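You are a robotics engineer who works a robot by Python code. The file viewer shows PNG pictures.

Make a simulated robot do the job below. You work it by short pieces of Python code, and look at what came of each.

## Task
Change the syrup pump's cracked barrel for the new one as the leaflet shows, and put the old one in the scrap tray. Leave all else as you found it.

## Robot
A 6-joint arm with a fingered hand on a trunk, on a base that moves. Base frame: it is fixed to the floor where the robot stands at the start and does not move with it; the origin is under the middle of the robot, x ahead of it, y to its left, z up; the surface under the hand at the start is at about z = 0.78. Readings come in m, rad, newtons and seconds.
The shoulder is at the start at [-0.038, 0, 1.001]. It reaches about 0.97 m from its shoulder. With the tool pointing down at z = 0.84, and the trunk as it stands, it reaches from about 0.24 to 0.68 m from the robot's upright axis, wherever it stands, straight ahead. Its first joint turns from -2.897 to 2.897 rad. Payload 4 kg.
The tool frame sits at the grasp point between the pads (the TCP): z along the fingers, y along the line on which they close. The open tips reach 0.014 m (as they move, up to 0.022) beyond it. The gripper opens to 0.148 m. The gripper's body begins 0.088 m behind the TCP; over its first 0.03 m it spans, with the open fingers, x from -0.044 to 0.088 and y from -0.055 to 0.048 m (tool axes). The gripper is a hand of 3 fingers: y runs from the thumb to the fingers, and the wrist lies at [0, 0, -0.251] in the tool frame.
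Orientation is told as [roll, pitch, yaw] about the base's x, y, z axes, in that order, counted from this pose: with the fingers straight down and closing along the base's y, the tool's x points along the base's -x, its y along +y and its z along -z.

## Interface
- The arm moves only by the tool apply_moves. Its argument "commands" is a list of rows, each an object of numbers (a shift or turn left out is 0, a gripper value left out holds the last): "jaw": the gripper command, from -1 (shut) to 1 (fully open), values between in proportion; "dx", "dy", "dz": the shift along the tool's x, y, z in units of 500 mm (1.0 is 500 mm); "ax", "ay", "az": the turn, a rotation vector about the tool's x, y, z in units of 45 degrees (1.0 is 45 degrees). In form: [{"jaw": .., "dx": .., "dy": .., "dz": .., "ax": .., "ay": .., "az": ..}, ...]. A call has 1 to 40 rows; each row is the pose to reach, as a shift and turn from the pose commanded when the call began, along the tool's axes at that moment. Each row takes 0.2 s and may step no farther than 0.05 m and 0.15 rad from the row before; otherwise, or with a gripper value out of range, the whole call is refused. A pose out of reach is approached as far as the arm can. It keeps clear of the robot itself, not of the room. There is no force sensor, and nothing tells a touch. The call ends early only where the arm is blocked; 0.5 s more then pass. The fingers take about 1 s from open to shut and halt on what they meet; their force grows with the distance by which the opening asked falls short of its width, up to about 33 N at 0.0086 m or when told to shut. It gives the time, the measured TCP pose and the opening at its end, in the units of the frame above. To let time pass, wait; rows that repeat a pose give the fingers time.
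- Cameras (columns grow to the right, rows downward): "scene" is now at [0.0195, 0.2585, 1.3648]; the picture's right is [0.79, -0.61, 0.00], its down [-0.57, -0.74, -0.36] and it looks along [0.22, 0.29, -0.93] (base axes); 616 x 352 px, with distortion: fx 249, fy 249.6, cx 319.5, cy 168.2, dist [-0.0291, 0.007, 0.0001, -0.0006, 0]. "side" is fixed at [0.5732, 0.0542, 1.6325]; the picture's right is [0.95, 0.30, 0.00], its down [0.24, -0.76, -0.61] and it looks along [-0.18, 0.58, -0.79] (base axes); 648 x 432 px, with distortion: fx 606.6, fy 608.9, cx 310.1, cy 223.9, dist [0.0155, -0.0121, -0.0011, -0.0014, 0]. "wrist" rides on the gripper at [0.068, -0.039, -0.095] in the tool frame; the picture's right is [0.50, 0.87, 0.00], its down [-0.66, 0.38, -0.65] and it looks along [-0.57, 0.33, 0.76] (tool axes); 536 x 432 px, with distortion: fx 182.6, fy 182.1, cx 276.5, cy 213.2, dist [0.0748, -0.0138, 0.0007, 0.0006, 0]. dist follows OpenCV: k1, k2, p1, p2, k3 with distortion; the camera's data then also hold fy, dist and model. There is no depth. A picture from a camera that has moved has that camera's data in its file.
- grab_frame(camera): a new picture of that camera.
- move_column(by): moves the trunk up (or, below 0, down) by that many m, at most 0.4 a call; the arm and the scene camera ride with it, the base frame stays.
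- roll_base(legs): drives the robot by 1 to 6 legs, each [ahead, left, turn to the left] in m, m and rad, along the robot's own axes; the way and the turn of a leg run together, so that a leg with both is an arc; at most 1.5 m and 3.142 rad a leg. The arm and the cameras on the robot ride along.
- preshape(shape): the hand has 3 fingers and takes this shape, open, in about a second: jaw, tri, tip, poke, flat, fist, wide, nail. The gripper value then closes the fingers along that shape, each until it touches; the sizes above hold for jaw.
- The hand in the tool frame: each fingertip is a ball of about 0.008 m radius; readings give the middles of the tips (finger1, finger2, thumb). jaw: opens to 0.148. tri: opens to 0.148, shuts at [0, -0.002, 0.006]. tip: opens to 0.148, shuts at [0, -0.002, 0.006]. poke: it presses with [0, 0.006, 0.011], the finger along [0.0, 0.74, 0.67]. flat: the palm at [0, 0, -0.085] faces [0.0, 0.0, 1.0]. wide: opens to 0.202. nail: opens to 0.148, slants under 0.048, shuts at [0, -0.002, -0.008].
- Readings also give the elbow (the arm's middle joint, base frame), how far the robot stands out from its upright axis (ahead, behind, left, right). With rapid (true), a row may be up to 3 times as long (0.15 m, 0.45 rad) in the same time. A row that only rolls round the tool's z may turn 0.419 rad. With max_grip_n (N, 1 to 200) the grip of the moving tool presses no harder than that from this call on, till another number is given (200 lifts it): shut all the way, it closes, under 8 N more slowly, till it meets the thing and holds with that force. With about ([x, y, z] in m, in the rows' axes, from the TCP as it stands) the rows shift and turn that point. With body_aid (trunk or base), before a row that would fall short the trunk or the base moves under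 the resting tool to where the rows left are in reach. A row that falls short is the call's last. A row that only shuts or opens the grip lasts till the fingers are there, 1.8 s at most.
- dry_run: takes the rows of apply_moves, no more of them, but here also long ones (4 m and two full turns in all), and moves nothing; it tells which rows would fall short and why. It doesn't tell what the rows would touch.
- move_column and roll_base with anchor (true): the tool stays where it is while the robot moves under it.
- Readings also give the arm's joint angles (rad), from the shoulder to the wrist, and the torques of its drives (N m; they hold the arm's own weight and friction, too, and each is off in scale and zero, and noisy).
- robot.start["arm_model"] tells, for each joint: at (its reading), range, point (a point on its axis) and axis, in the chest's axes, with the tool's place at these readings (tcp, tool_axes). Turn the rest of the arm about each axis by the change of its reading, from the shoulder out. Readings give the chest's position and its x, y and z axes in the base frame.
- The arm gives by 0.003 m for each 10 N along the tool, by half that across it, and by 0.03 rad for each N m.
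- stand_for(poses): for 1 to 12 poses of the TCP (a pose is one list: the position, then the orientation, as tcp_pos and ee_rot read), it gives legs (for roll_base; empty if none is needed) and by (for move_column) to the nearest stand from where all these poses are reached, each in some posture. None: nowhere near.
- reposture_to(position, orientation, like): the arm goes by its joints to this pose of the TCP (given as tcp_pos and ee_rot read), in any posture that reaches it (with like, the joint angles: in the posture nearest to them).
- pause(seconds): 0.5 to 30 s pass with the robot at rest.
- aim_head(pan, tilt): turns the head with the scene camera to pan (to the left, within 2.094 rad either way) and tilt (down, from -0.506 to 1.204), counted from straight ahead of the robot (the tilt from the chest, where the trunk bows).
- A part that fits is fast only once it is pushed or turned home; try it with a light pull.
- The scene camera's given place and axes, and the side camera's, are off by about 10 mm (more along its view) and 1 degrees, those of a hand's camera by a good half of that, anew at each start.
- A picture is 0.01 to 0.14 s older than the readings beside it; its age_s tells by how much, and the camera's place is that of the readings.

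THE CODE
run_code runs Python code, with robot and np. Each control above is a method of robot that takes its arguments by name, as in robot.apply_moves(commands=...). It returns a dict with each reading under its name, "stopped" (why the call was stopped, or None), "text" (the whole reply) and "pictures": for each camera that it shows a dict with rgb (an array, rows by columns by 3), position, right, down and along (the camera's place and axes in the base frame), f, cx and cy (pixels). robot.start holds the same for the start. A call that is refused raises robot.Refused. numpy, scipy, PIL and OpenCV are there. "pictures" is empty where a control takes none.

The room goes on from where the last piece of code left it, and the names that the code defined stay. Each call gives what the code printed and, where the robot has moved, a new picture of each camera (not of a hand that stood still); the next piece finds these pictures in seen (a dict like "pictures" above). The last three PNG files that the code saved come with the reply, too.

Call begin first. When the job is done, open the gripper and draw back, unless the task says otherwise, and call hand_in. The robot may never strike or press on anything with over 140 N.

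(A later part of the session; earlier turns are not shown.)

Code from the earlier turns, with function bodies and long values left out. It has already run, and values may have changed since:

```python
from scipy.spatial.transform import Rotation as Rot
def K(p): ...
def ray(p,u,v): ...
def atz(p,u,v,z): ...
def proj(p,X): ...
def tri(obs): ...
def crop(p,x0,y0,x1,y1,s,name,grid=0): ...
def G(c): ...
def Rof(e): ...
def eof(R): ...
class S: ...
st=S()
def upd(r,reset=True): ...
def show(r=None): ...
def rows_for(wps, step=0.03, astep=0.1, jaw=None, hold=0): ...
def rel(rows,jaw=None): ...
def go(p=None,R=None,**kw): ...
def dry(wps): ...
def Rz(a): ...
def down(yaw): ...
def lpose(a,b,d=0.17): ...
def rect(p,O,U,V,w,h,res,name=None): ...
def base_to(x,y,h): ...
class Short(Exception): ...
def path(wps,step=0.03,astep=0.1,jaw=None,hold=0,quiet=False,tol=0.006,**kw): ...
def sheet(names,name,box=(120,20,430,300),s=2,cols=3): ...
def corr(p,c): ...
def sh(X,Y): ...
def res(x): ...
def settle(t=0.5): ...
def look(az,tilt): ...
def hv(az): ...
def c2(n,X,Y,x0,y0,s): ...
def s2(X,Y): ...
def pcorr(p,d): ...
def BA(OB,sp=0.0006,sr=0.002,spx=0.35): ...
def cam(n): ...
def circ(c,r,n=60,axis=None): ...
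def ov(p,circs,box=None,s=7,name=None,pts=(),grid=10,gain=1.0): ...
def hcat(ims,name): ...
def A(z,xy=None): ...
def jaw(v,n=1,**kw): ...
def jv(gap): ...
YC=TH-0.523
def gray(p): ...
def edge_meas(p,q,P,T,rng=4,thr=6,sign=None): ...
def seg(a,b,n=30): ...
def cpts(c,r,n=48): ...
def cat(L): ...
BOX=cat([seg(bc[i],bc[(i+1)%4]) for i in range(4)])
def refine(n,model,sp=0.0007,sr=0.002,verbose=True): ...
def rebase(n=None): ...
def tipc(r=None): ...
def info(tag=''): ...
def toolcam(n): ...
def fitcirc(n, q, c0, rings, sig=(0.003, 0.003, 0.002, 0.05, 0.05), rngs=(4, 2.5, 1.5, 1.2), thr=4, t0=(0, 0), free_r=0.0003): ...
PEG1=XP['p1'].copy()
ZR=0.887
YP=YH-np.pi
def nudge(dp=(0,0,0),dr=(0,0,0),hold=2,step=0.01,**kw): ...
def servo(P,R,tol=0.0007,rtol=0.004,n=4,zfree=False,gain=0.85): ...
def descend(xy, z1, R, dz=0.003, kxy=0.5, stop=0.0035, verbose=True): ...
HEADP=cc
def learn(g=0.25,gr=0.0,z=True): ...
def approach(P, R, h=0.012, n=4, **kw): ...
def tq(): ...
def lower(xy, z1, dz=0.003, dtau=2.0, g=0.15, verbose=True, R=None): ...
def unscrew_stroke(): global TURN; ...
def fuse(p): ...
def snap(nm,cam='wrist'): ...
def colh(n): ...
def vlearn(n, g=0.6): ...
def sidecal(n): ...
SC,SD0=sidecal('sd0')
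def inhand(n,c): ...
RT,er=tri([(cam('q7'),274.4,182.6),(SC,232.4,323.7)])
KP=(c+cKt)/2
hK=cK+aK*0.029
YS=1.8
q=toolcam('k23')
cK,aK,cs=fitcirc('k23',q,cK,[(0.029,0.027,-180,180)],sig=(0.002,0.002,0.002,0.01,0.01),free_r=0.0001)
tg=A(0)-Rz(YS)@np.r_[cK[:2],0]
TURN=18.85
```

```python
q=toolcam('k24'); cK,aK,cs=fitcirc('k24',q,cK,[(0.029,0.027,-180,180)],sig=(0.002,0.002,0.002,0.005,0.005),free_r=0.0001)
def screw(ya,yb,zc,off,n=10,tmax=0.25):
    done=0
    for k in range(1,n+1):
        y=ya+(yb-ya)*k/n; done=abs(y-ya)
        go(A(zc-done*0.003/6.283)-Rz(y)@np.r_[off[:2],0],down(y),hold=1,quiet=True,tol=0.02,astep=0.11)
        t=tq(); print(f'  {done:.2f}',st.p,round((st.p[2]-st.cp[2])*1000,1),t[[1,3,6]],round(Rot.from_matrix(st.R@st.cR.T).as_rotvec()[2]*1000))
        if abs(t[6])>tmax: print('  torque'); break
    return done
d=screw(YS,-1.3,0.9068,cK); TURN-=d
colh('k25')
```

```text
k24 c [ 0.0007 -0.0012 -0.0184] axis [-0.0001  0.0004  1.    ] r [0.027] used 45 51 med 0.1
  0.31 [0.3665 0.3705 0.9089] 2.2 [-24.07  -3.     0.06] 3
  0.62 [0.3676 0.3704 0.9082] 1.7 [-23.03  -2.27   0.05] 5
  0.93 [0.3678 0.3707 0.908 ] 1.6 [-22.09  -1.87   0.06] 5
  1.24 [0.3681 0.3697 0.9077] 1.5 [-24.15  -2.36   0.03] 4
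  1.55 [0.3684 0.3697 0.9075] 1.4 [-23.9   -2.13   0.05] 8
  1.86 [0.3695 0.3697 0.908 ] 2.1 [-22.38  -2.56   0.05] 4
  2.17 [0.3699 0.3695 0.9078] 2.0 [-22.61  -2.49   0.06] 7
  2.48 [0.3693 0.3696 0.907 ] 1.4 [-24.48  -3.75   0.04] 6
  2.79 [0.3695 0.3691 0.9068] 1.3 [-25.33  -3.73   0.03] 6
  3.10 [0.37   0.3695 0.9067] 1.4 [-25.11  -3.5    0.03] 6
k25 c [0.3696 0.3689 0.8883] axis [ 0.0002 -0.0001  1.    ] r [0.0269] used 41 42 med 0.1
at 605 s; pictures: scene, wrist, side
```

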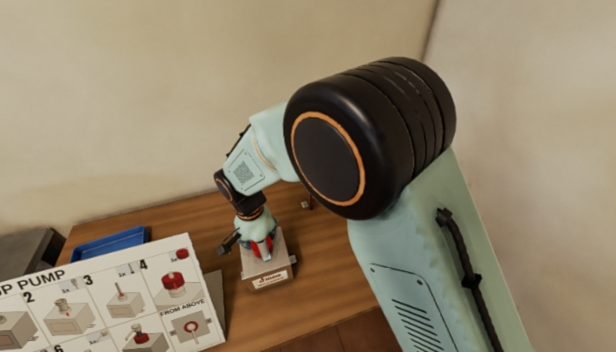

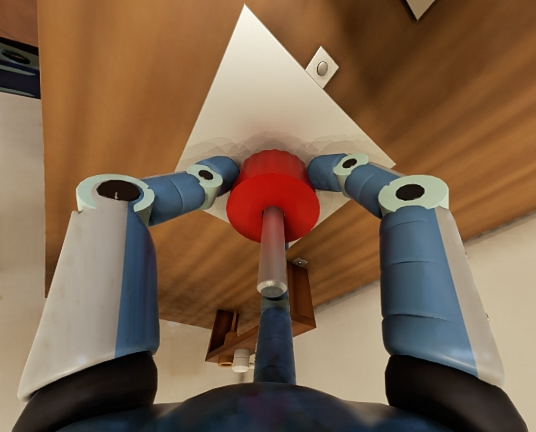

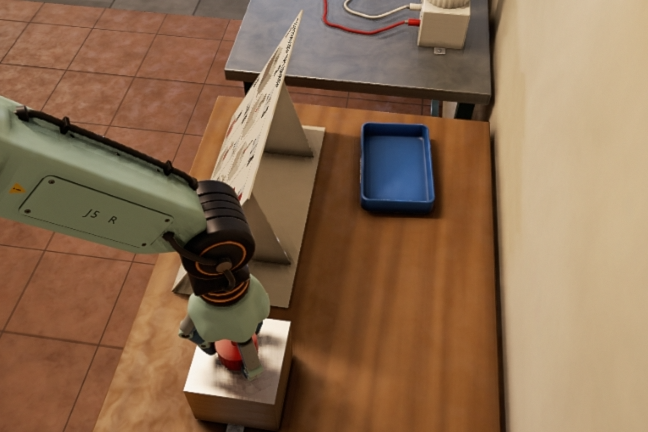

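```python
def regrip(y,F=20):
    nudge([0,0,max(0,st.p[2]-st.cp[2])],hold=1)
    jaw(jv(0.06),1); jaw(jv(0.07),2)
    zg=0.9010+TURN*0.003/6.283
    go(A(zg),down(y),astep=0.14,hold=1,quiet=True); learn(0.3,0.3)
    jaw(jv(0.06),2); jaw(-1,3,max_grip_n=F); info('grip'); return zg
for i in range(4):
    zg=regrip(YS)
    d=screw(YS,-1.3,zg-0.0005,[0,0],n=5); TURN-=d
    colh('k26'); print('TURN',TURN)
    if d<3: break
```

```text
grip tcp [0.3695 0.3687 0.9081] err mm [ 0.1 -0.3 -0.4] rerr [-0.  2.  2.] gap 0.0491 tipc [1.  0.4] 23.6 [6.4 5.1 5.3] tau [-1.17, -31.14, -5.96, 0.06, 0.03, -0.05]
  0.62 [0.3701 0.3684 0.9079] 0.2 [-28.39  -4.48   0.03] -3
  1.24 [0.3704 0.3681 0.9078] 0.4 [-29.76  -4.98   0.06] 1
  1.86 [0.369  0.3694 0.9072] 0.1 [-28.01  -5.15  -0.02] 2
  2.48 [0.3687 0.3691 0.9069] 0.1 [-28.25  -5.44   0.01] -3
  3.10 [0.3688 0.3684 0.9064] -0.1 [-29.55  -5.92   0.  ] -3
k26 c [0.3697 0.3689 0.8869] axis [ 0.0002 -0.0001  1.    ] r [0.0268] used 42 42 med 0.11
TURN 12.650000000000002
grip tcp [0.3686 0.3695 0.9081] err mm [-0.4  0.3  0.6] rerr [-3. -0.  1.] gap 0.049 tipc [0.8 0.4] 24.3 [5.3 4.5 5.6] tau [-0.97, -28.59, -5.3, 0.13, 0.11, -0.03]
  0.62 [0.3698 0.3697 0.9073] 1.1 [-25.86  -4.52   0.01] -2
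  1.24 [0.3699 0.3693 0.907 ] 1.1 [-25.97  -3.12   0.07] 2
  1.86 [0.3701 0.3696 0.9064] 0.7 [-25.84  -3.99   0.05] 0
  2.48 [0.3699 0.3691 0.9061] 0.7 [-25.41  -4.52   0.06] 2
  3.10 [0.3692 0.3684 0.906 ] 0.9 [-26.38  -4.96   0.02] 3
k26 c [0.3697 0.3689 0.8855] axis [ 0.0002 -0.0001  1.    ] r [0.0268] used 41 42 med 0.08
TURN 9.550000000000002
grip tcp [0.3685 0.3711 0.9056] err mm [-0.7  1.9  0.1] rerr [-3.  0.  0.] gap 0.0483 tipc [0.2 0.6] 23.4 [6.2 4.6 5.5] tau [-1.27, -27.61, -3.72, 0.01, 0.41, 0.03]
  0.62 [0.369  0.3711 0.9052] 0.4 [-25.74  -4.37   0.03] -3
  1.24 [0.3695 0.3687 0.9049] 0.4 [-26.39  -4.85   0.04] -3
  1.86 [0.3693 0.3686 0.9046] 0.4 [-26.39  -5.04   0.05] -2
  2.48 [0.3697 0.3693 0.9043] 0.4 [-26.82  -4.63   0.03] -2
  3.10 [0.3697 0.3692 0.9041] 0.5 [-29.5   -5.78   0.08] 1
k26 c [0.3696 0.3688 0.8839] axis [ 0.0001 -0.0002  1.    ] r [0.0268] used 41 42 med 0.1
TURN 6.450000000000003
grip tcp [0.3695 0.3696 0.9041] err mm [0.1 0.4 0. ] rerr [1. 0. 1.] gap 0.0499 tipc [0.7 0.7] 23.8 [4.8 5.3 4.7] tau [-0.97, -28.28, -4.96, -0.04, 0.0, 0.01]
  0.62 [0.3697 0.3694 0.9038] 0.5 [-27.49  -4.74   0.02] -4
  1.24 [0.3704 0.3704 0.903 ] 0.0 [-28.81  -6.27   0.03] -4
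  1.86 [0.3702 0.3685 0.9039] 1.2 [-26.32  -4.75   0.01] 0
  2.48 [0.37   0.3684 0.9037] 1.3 [-28.74  -5.82   0.01] 1
  3.10 [0.3699 0.3684 0.9005] -1.6 [-28.53  -5.59   0.04] -1
k26 c [0.3696 0.3689 0.8825] axis [ 0.0001 -0.0002  1.    ] r [0.0269] used 41 42 med 0.1
TURN 3.3500000000000028
at 677 s; pictures: scene, wrist, side
```

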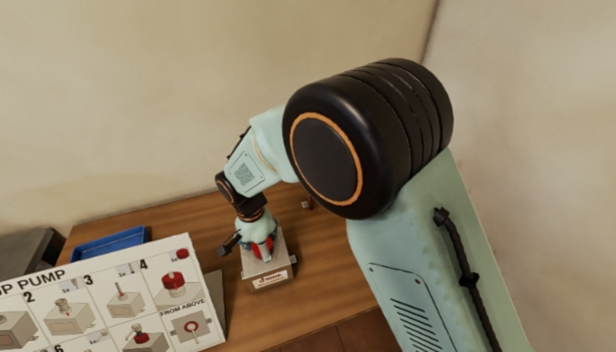

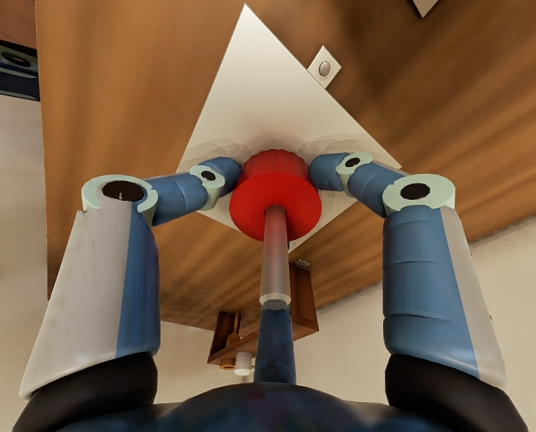

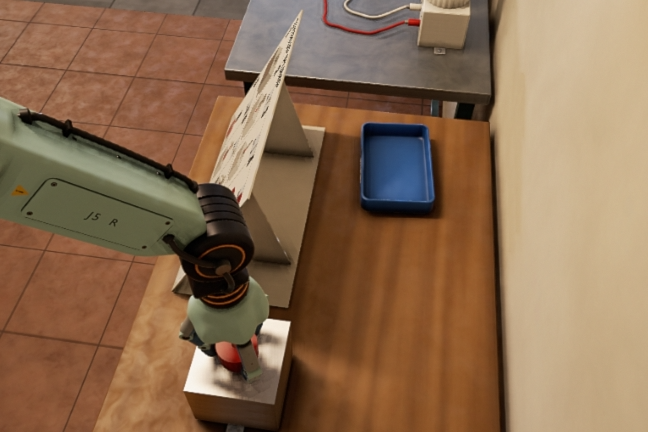

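```python
zg=regrip(YS)
d=screw(YS,YS-2.4,zg-0.0005,[0,0],n=4); TURN-=d; colh('k27')
zg=regrip(1.0,F=25)
d=screw(1.0,1.0-0.6,zg-0.0003,[0,0],n=2); TURN-=d; y=0.4
KS=[]
for i in range(16):
    d=screw(y,y-0.05,0.9008+max(TURN,0)*0.003/6.283,[0,0],n=1,tmax=0.3); y-=d; TURN-=d
    snap(f'k28_{i}'); KS.append(f'k28_{i}')
    if abs(tq()[6])>0.3: break
print(TURN); colh('k29')
sheet(KS[-6:],'a.png',box=(215,135,335,200),s=5)
```

```text
grip tcp [0.37   0.3688 0.9042] err mm [ 0.5 -0.1  0.9] rerr [-2.  1. -3.] gap 0.0488 tipc [-0.   0.4] 23.6 [4.3 4.9 5.8] tau [-0.95, -27.38, -4.19, -0.04, 0.23, 0.01]
  0.60 [0.37   0.3683 0.9037] 1.9 [-24.59  -2.81   0.06] 3
  1.20 [0.3698 0.3678 0.9026] 1.1 [-25.05  -3.52  -0.02] 1
  1.80 [0.3692 0.3685 0.903 ] 1.8 [-24.55  -4.25  -0.02] -1
  2.40 [0.3688 0.3685 0.9026] 1.6 [-25.61  -4.98   0.03] 3
k27 c [0.3698 0.3689 0.8811] axis [ 0.0002 -0.0001  1.    ] r [0.0269] used 41 42 med 0.08
grip tcp [0.3694 0.3697 0.9016] err mm [ 0.2  0.2 -0. ] rerr [-0. -1. -1.] gap 0.0484 tipc [1.  0.7] 23.4 [5.2 5.7 5.9] tau [-1.92, -28.11, -4.48, 0.22, 0.06, 0.05]
  0.30 [0.3694 0.3694 0.9014] 0.4 [-26.26  -4.71   0.03] 4
  0.60 [0.3701 0.3689 0.9011] 0.2 [-26.04  -4.55   0.04] 2
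  0.05 [0.3701 0.3689 0.9012] 0.3 [-28.53  -4.97   0.06] -1
  0.05 [0.3701 0.3689 0.9012] 0.3 [-28.17  -5.33   0.01] 4
  0.05 [0.3702 0.3689 0.9011] 0.2 [-26.96  -4.5    0.03] 0
  0.05 [0.3702 0.3689 0.901 ] 0.1 [-26.8   -4.34  -0.04] 1
  0.05 [0.3702 0.3688 0.9011] 0.3 [-27.97  -5.3    0.07] -1
  0.05 [0.3702 0.3688 0.901 ] 0.2 [-27.31  -4.58   0.03] 6
  0.05 [0.3703 0.3688 0.901 ] 0.2 [-26.49  -4.56   0.1 ] 8
  0.05 [0.3701 0.3688 0.901 ] 0.2 [-26.05  -3.8    0.13] 6
  0.05 [0.3702 0.3688 0.9009] 0.1 [-26.14  -4.21   0.16] 7
  0.05 [0.3703 0.3688 0.9011] 0.3 [-27.79  -5.08   0.18] 9
  0.05 [0.3702 0.3688 0.901 ] 0.2 [-25.99  -4.01   0.21] 10
  0.05 [0.3703 0.3688 0.9011] 0.3 [-28.72  -4.18   0.24] 12
  0.05 [0.3703 0.3688 0.9009] 0.1 [-26.74  -3.58   0.36] 10
  torque
-0.29999999999999705
k29 c [0.3699 0.369  0.8804] axis [ 0.0002 -0.      1.    ] r [0.0269] used 41 42 med 0.08
at 711 s; pictures: scene, wrist, side, a.png
```

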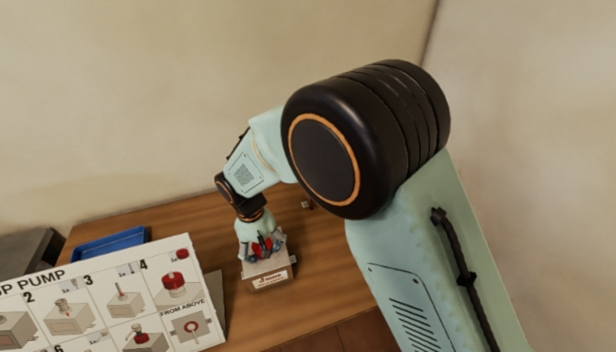

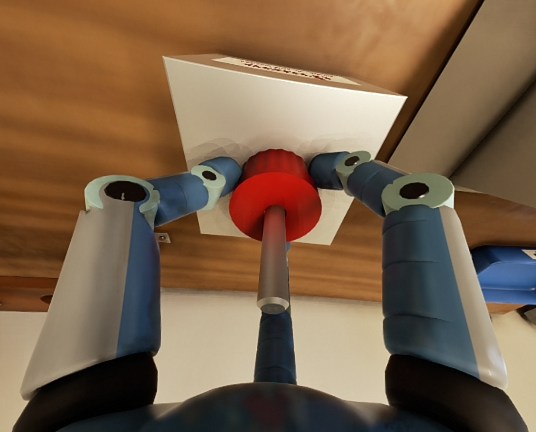

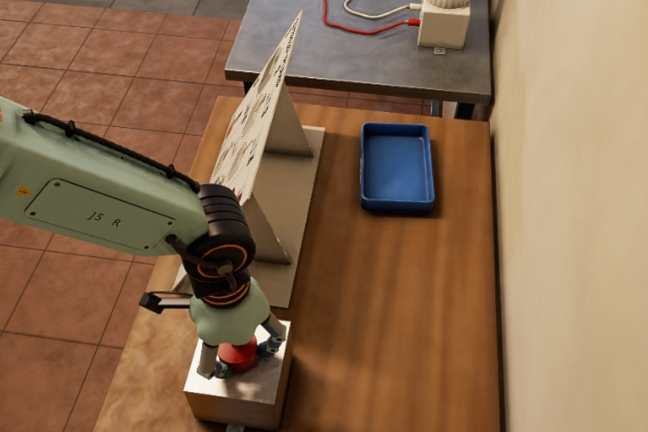

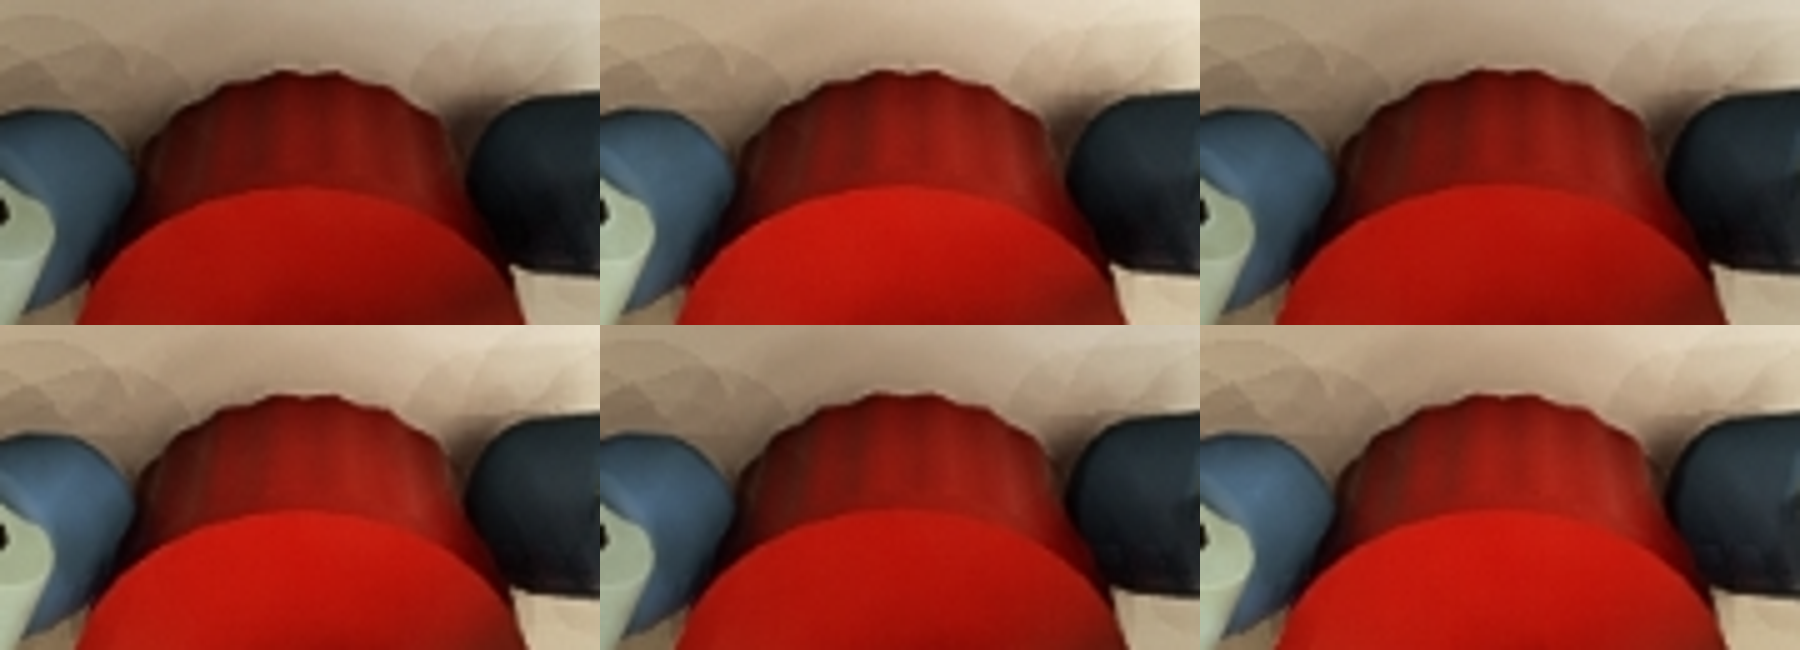

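```python
jaw(jv(0.06),2); jaw(jv(0.07),2)
go(A(0.99),quiet=True,step=0.015,hold=1); go(A(0.99),down(YC),quiet=True,hold=1); learn(0.2,0.3)
snap('t1'); refine('t1',BOX); SC=corr(snap('sd3','side'),SD0)
i1=ov(cam('t1'),[(A(0.9627),0.0045),(A(0.9612),0.006)],box=(255,160,295,200),s=12,grid=5)
i2=ov(SC,[(A(0.9627),0.0045),(A(0.9612),0.006)],box=(212,305,252,345),s=12,grid=5)
go(A(1.02),quiet=True); jaw(jv(0.042))
go(A(1.0,PEG1),quiet=True); learn(0.3)
go(A(0.955,PEG1),quiet=True,hold=1); learn(0.3); snap('t2')
SPT=[(0,0.0098,-180,180),(0,0.0077,-180,180)]
cT,_,cs=fitcirc('t2',cam('t2'),A(0.928,PEG1)+[0.0015,0,0],SPT,sig=(0.003,0.003,0.0005,0.002,0.002),rngs=(2,1.5,1.2))
i3=ov(cam('t2'),cs+[(A(0.887,cT),0.0098)],box=(250,140,300,200),s=10,grid=5)
hcat([i1,i2,i3],'a.png')
```

```text
t1 used 114 of 120 med px 0.11376134067840601 corr mm/mrad [ 0.0134 -0.8448 -0.7289 -0.227  -0.68   -0.5639] -> tcp [0.3691 0.3697 0.9883] tilt [-0.0028 -0.0047 -0.3733]
t2 c [0.6037 0.0996 0.928 ] axis [ 0. -0.  1.] r [0.0092 0.0077] used 62 102 med 0.3
at 721 s; pictures: scene, wrist, side, a.png
```

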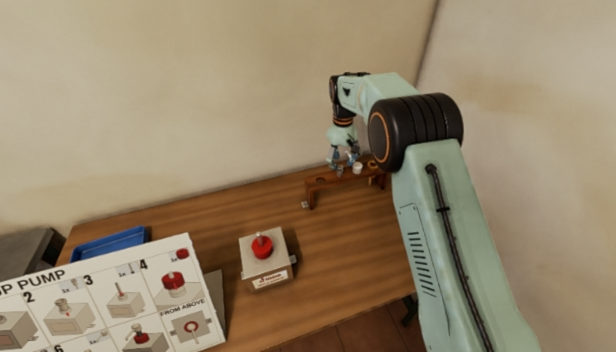

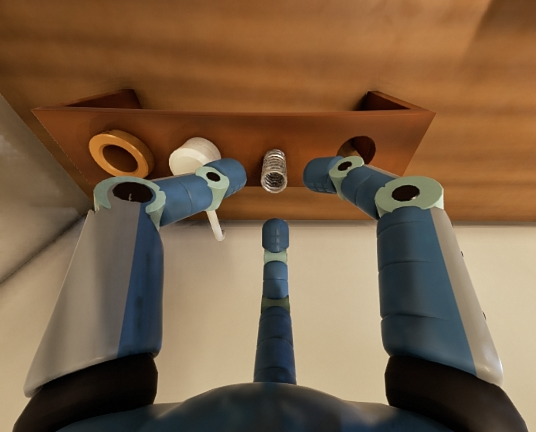

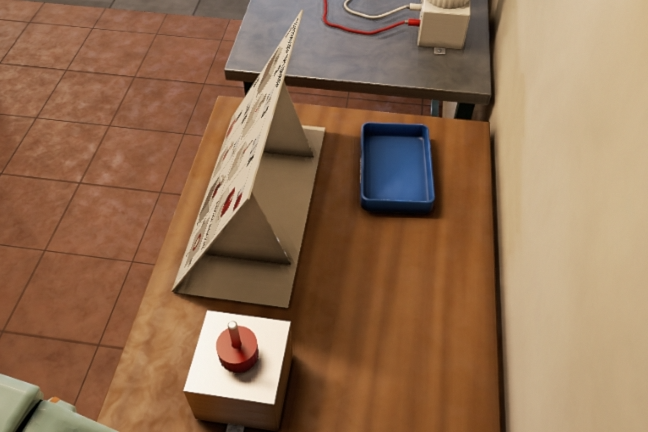

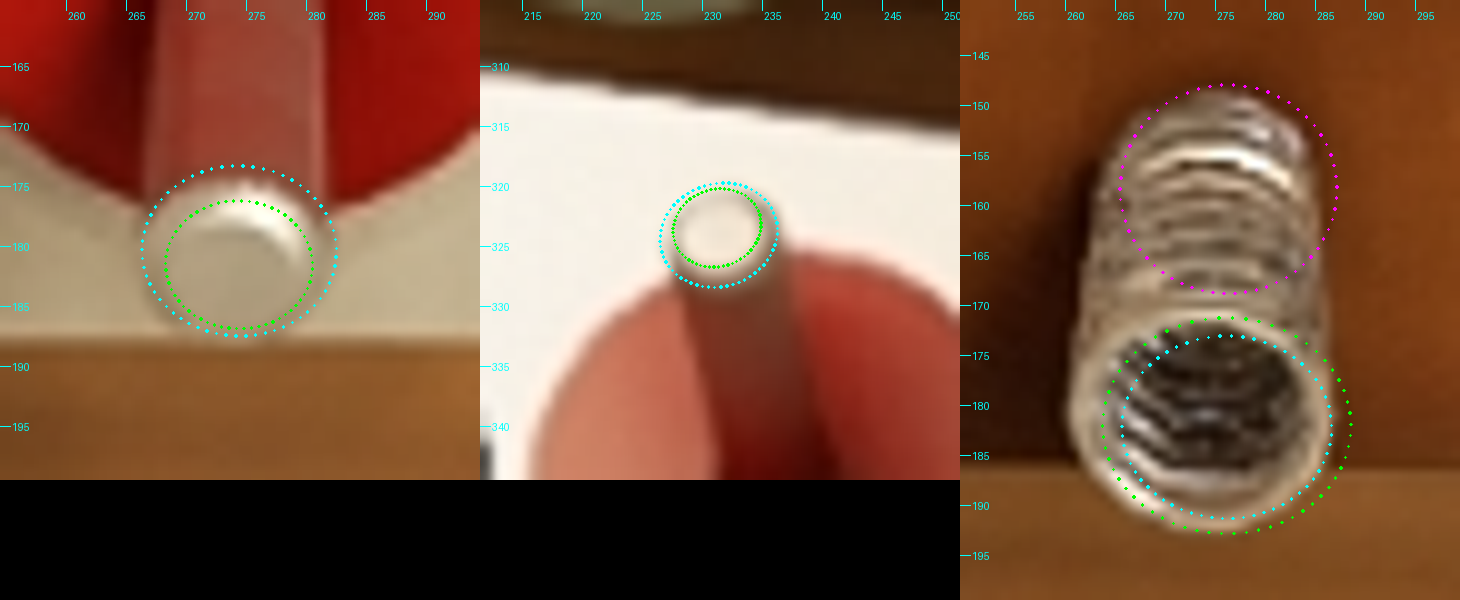

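```python
RT,er=tri([(cam('t1'),273.7,182.6),(SC,231.6,323.6)]); print('rod top',RT,er)
SP=atz(cam('t2'),273.3,181.2,0.928); print(SP, atz(cam('s6'),274.1,172.5,0.928))
SP=(SP+atz(cam('s6'),274.1,172.5,0.928))/2
approach(A(0.921,SP),down(YC),h=0.02,n=4)
jaw(jv(0.034),2); info('pre'); snap('t3')
jaw(-1,3,max_grip_n=8); info('grip'); snap('t4')
nudge([0,0,0.035],step=0.006,hold=1); info(); snap('t5')
q=toolcam('t5')
hcat([ov(toolcam(n),[(np.array([0,0,-0.034]),0.0098),(np.array([0,0,0.007]),0.0098)],box=(245,150,305,230),s=10,grid=5) for n in('t3','t4','t5')],'a.png')
```

```text
rod top [0.37   0.3687 0.9632] [0.00010326924176244407, 0.00010326924176246126]
[0.6028 0.0973 0.928 ] [0.6013 0.0993 0.928 ]
 at off mm [-0.9 -0.5 -1.2] mrad [ 1. -2. -1.]
pre tcp [0.6012 0.0977 0.92  ] err mm [-0.7 -0.5 -0.8] rerr [ 1. -4. -1.] gap 0.035 tipc [-0.  0.] 18.1 [5.7 5.9 5.9] tau [0.18, -34.95, -5.66, -0.06, 0.0, 0.0]
grip tcp [0.6012 0.0978 0.9199] err mm [-0.7 -0.4 -0.9] rerr [ 1. -4. -1.] gap 0.0178 tipc [-0.4 -0.4] 8.0 [6.3 5.9 4.3] tau [0.46, -35.17, -5.85, -0.06, -0.02, 0.0]
 tcp [0.6012 0.0974 0.9551] err mm [-0.7 -0.8 -0.7] rerr [ 1. -4. -1.] gap 0.0179 tipc [-0.3 -0.5] 7.9 [6.3 4.  4.3] tau [0.56, -35.45, -6.22, -0.05, 0.05, 0.0]
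at 728 s; pictures: scene, wrist, side, a.png
```

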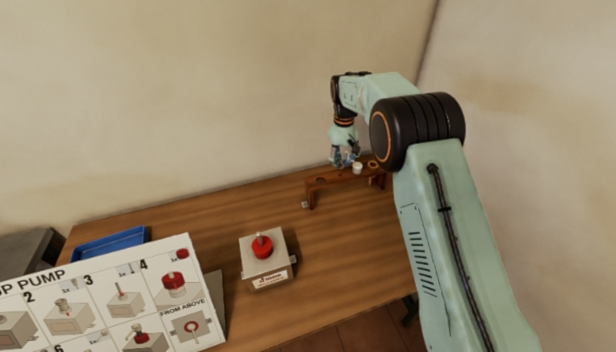

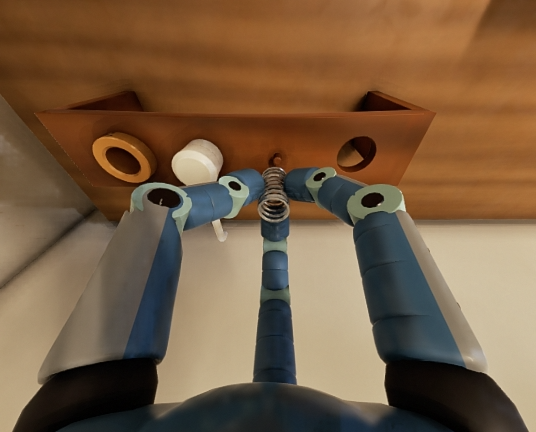

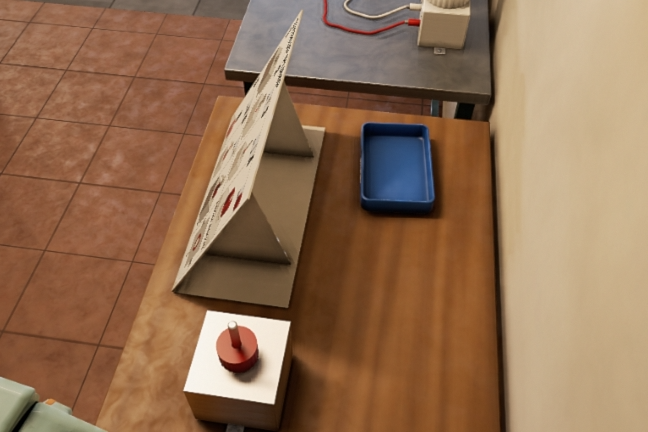

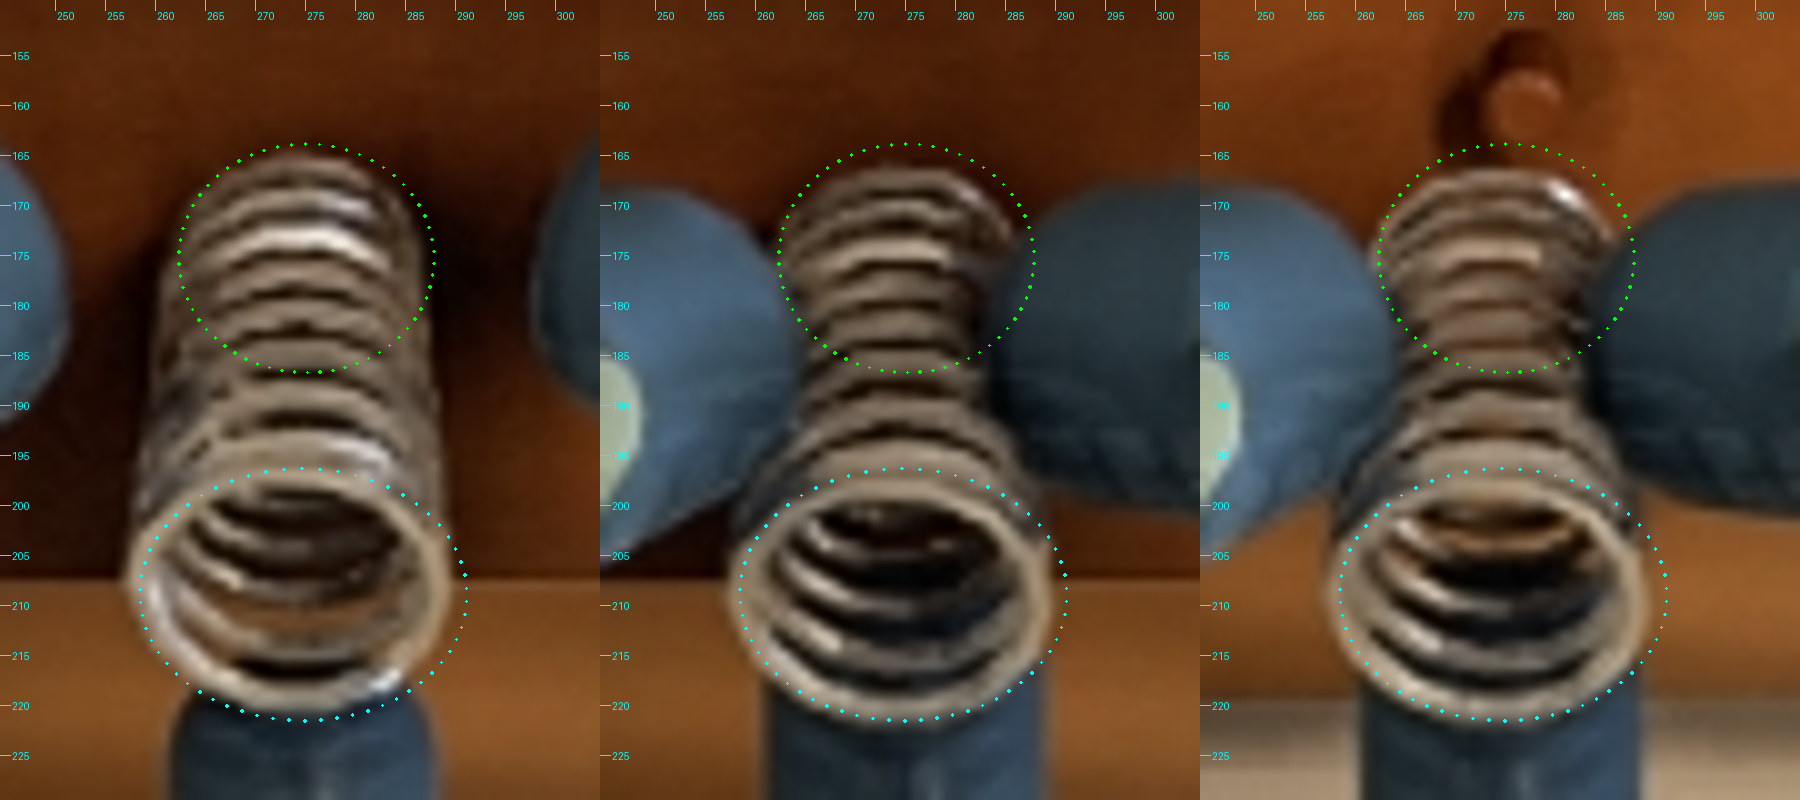

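```python
cS=np.array([0.001,-0.0003,-0.033])
go(A(1.02,SP),quiet=True)
tg=A(0,RT)-Rz(YC)@np.r_[cS[:2],0]
go(A(1.02,tg),down(YC),quiet=True,hold=1); vlearn('t',0.6)
for z in(1.012,1.006,1.001):
    go(A(z,tg),down(YC),quiet=True,hold=1,step=0.008); vlearn('t6',0.4)
SC=corr(snap('sd4','side'),SD0); Xb=inhand('t6',cS); print(Xb,RT)
cs=[(Xb,0.0098),(RT,0.0045),(RT-[0,0,0.0015],0.006)]
hcat([ov(cam('t6'),cs,box=(245,150,305,230),s=10,grid=5),ov(SC,cs,box=(200,290,260,350),s=12,grid=5)],'a.png')
```

```text
box says off mm [ 1.5 -0.7 -0.5]
  box says off mm [-0.2 -0.5 -0.5]
  box says off mm [-0.4 -0.1 -0.1]
  box says off mm [-0.3 -0.1 -0.6]
[0.3695 0.3687 0.9674] [0.37   0.3687 0.9632]
at 734 s; pictures: scene, wrist, side, a.png
```

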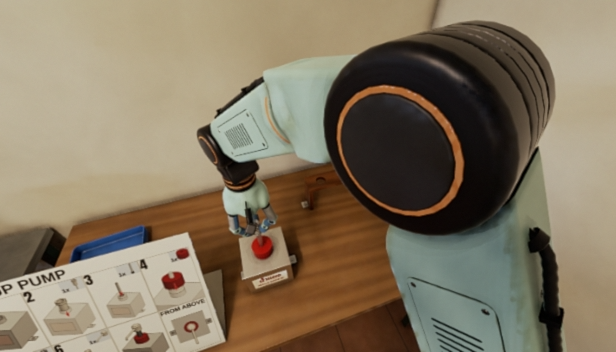

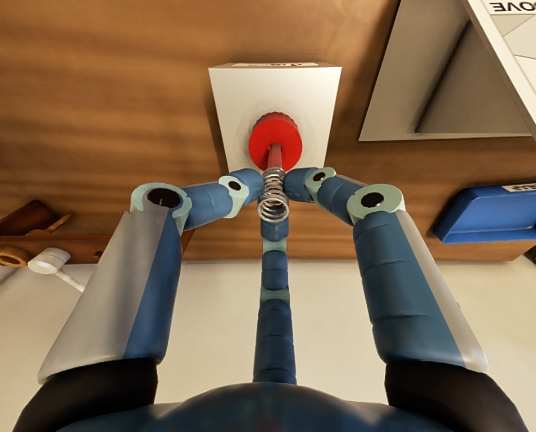

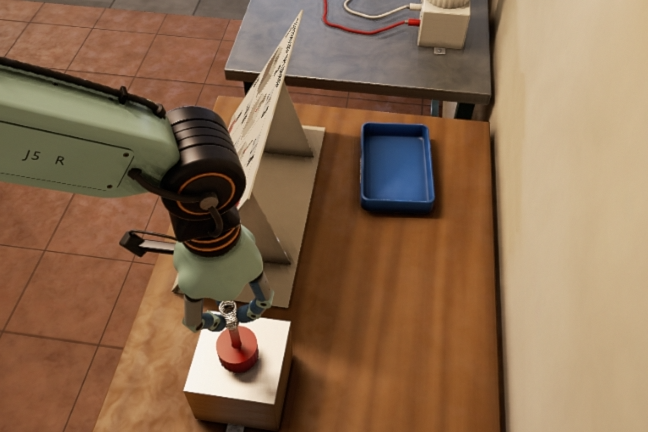

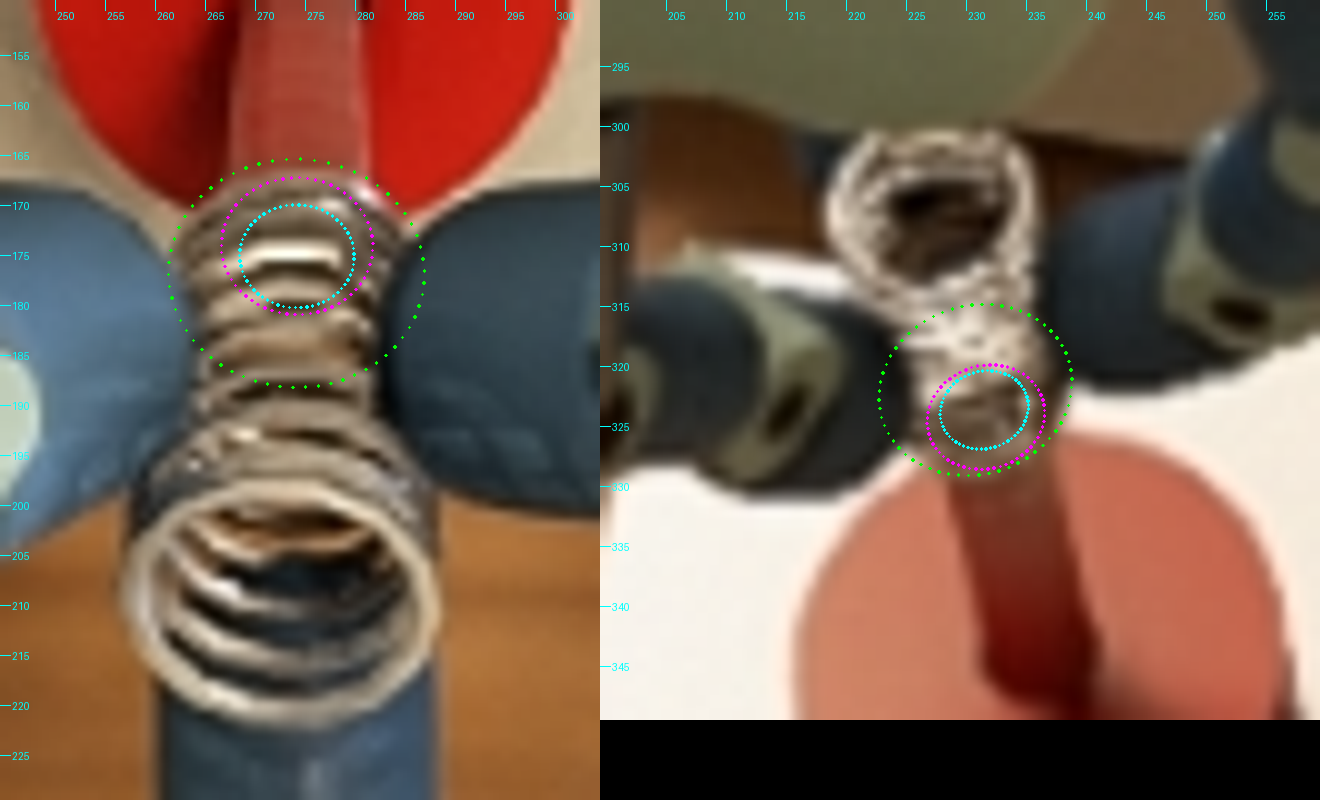

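```python
ok=lower(tg,0.987,dz=0.002,g=0.05,dtau=1.3); snap('t7')
if ok: ok=lower(tg,0.95,dz=0.005,g=0.05,dtau=1.3,verbose=False); info(ok)
if ok: ok=lower(tg,0.9405,dz=0.0015,g=0.05,dtau=1.2)
snap('t8'); refine('t8',BOX)
hcat([ov(cam(n),[(A(0.9094),0.027),(RT,0.0045)],box=(230,135,320,245),s=8) for n in('t7','t8')],'a.png')
```

```text
z 0.9995 off [-1.5 -1.4  0.7] tipz [4.4 5.3 4.3] tau [ -0.83 -24.35  -5.15  -0.05  -0.05]
  z 0.9968 off [-1.3 -0.3  0. ] tipz [4.4 5.3 4.3] tau [ -0.86 -24.7   -5.17  -0.02  -0.06]
  z 0.9955 off [-1.  -0.9  0.7] tipz [4.4 5.3 4.3] tau [ -0.9  -24.73  -5.32  -0.02  -0.01]
  z 0.9939 off [-1.   0.7  1.1] tipz [4.4 5.3 4.3] tau [ -1.15 -24.57  -5.47  -0.1    0.  ]
  z 0.9911 off [-0.4  1.   0.3] tipz [4.4 5.3 4.3] tau [ -0.81 -24.51  -5.16  -0.03  -0.04]
  z 0.9893 off [-0.4  0.1  0.5] tipz [4.4 5.3 4.3] tau [ -0.87 -24.95  -5.11  -0.03   0.  ]
  z 0.9882 off [-1.3  0.7  1.2] tipz [4.4 5.3 4.3] tau [ -0.89 -24.73  -5.    -0.06  -0.07]
True tcp [0.3675 0.3697 0.9499] err mm [-1.6  0.3 -0.1] rerr [ 1.  4. -1.] gap 0.018 tipc [-0.6 -0.4] 8.0 [5.9 6.4 4.3] tau [-0.92, -25.59, -4.74, -0.03, -0.02, 0.0]
  z 0.9491 off [-0.7  0.3  0.6] tipz [6.3 5.2 4.3] tau [ -1.34 -25.53  -4.83  -0.08  -0.08]
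  z 0.9473 off [0.1 0.3 0.3] tipz [6.1 5.2 4.3] tau [ -1.01 -25.58  -4.91  -0.04  -0.03]
  z 0.9461 off [-0.1 -0.5  0.6] tipz [6.1 6.1 4.3] tau [ -1.12 -25.27  -5.01  -0.08  -0.07]
  z 0.9436 off [-0.   0.  -0.4] tipz [6.1 6.1 4.3] tau [ -0.67 -26.36  -4.68   0.03  -0.02]
  z 0.9423 off [-0.1  0.2 -0.2] tipz [6.1 6.1 4.3] tau [ -0.94 -25.01  -4.29   0.    -0.04]
  z 0.9419 off [-0.1  0.3  0.9] tipz [6.1 6.1 4.3] tau [ -0.98 -22.57  -3.77  -0.05  -0.04]
  contact
t8 used 94 of 120 med px 0.10117784941442429 corr mm/mrad [ 0.4122 -0.2267 -0.2344 -0.2439 -0.7973 -1.6146] -> tcp [0.3693 0.3696 0.9424] tilt [ 0.002   0.0029 -0.379 ]
at 745 s; pictures: scene, wrist, side, a.png
```

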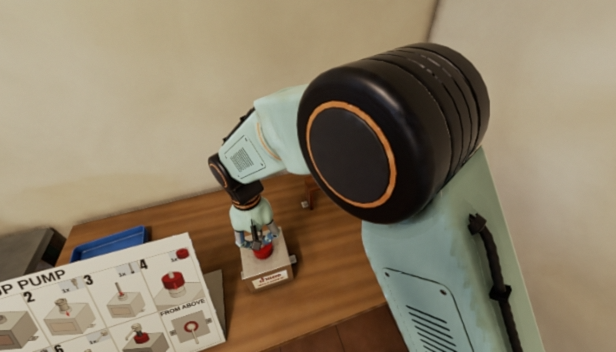

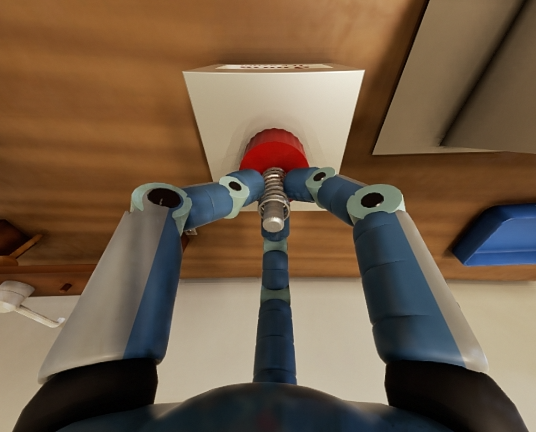

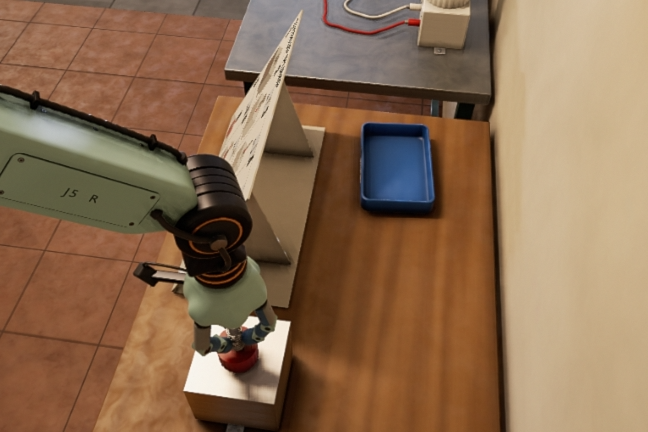

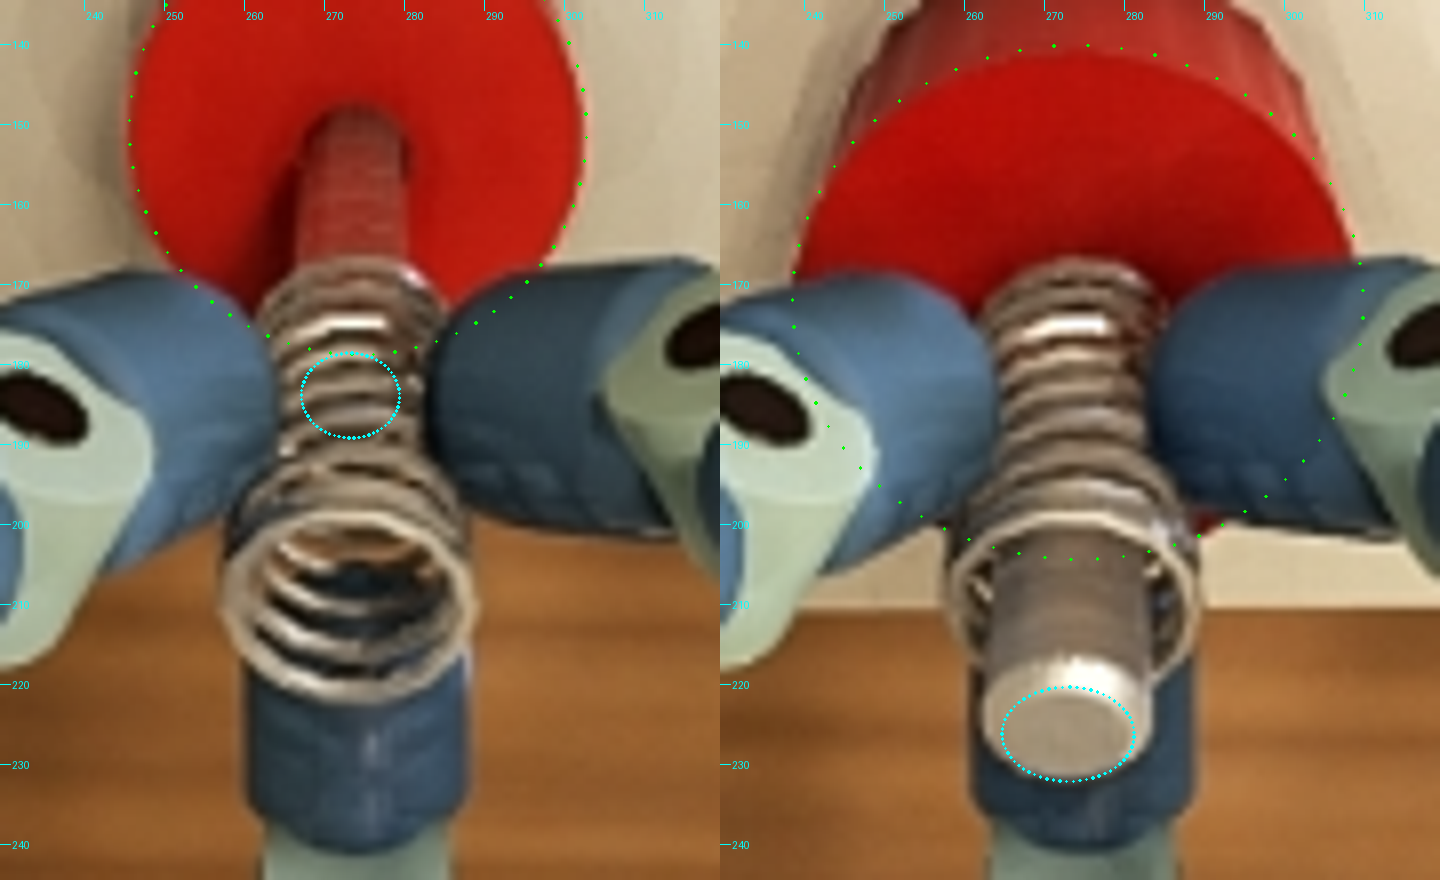

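```python
nudge([0,0,0.001],hold=1); jaw(jv(0.032),2); jaw(jv(0.055),2)
go(A(0.99),quiet=True,step=0.012,hold=1)
snap('t9'); refine('t9',BOX); SC=corr(snap('sd5','side'),SD0)
cs=[(RT,0.0045),(RT-[0,0,0.0015],0.006),(A(0.9505),0.0098)]
i1=ov(cam('t9'),cs,box=(255,155,295,200),s=12,grid=5); i2=ov(SC,cs,box=(212,305,252,345),s=12,grid=5)
go(A(1.02),quiet=True)
go(A(1.0,HEADP),down(YP),quiet=True); learn(0.3,0.3)
go(A(0.945,HEADP),quiet=True,hold=1); learn(0.3); snap('u0')
HEAD=[(0,0.0157,-50,50),(0.026,0.0167,-180,180),(0.029,0.0128,-180,180)]
c,ax,cs=fitcirc('u0',cam('u0'),A(ZR,HEADP),HEAD,sig=(0.003,0.003,0.0007,0.01,0.01))
i3=ov(cam('u0'),cs,box=(240,135,380,235),s=6)
hcat([i1,i2,i3],'a.png'); HP2=c
```

```text
t9 used 100 of 120 med px 0.0974032256540447 corr mm/mrad [ 0.2655 -0.2492 -0.2958 -0.4418 -0.6102 -0.5178] -> tcp [0.369  0.3697 0.9904] tilt [ 0.0012  0.0029 -0.378 ]
u0 c [0.6101 0.0356 0.8872] axis [ 0.017  -0.0134  0.9998] r [0.0156 0.017  0.0128] used 102 116 med 0.19
at 754 s; pictures: scene, wrist, side, a.png
```

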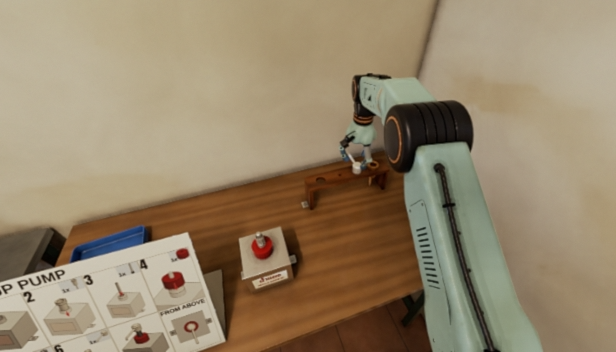

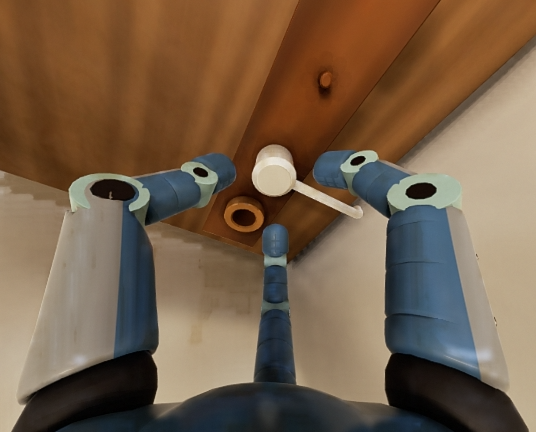

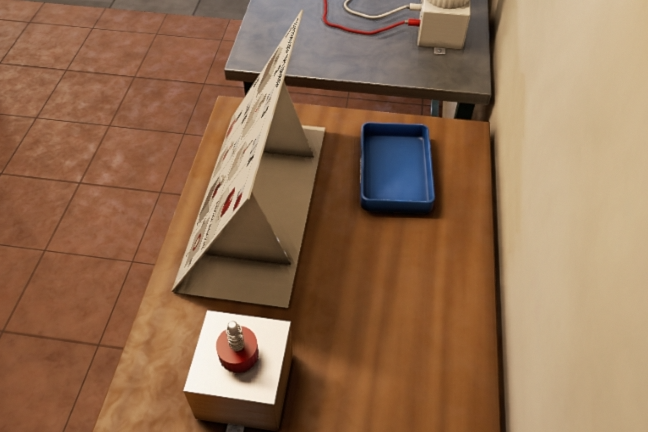

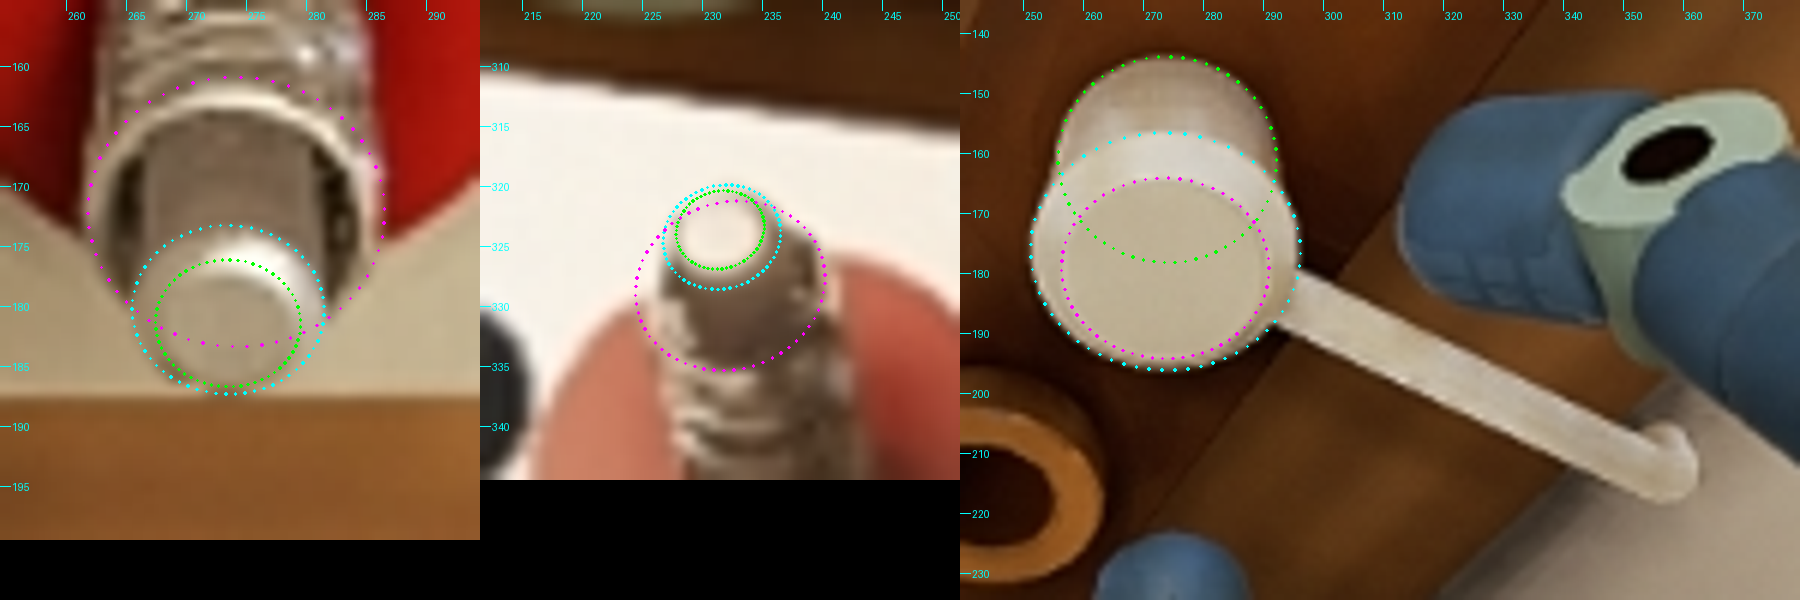

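```python
HP=np.array([0.6104,0.0352])
jaw(jv(0.05),2)
approach(A(0.907,HP),down(YP),h=0.024,n=4,step=0.012)
jaw(jv(0.042),2); jaw(-1,3,max_grip_n=16); info('grip')
nudge([0,0,0.012],step=0.004,hold=1); info(); nudge([0,0,0.04],step=0.01,hold=1); snap('u1')
q=toolcam('u1'); cH,aH,cs=fitcirc('u1',q,[0,0,-0.020],HEAD,sig=(0.003,0.003,0.002,0.02,0.02))
ov(q,cs,box=(230,150,380,270),s=7,name='a.png')
for uv in[(310,221),(360,241)]: print(atz(q,*uv,cH[2]+0.021))
```

```text
at off mm [-0.9  0.4  0.8] mrad [-1. -2. -0.]
grip tcp [0.6096 0.0355 0.9078] err mm [-0.7  0.2  0.7] rerr [-1. -2. -0.] gap 0.0277 tipc [-0.5  1.2] 12.8 [5.4 5.7 5. ] tau [0.81, -35.4, -6.03, -0.07, 0.01, -0.01]
 tcp [0.6111 0.0351 0.9191] err mm [ 0.8 -0.2 -0. ] rerr [-1. -2. -0.] gap 0.0277 tipc [-0.5  1.2] 12.8 [5.4 5.7 5. ] tau [0.74, -35.39, -5.88, -0.01, -0.03, -0.01]
u1 c [ 0.0001 -0.0002 -0.0181] axis [0.0213 0.0301 0.9993] r [0.0155 0.0166 0.013 ] used 93 116 med 0.28
[-0.0002  0.0266  0.0029]
[-0.002   0.0695  0.0029]
at 763 s; pictures: scene, wrist, side, a.png
```

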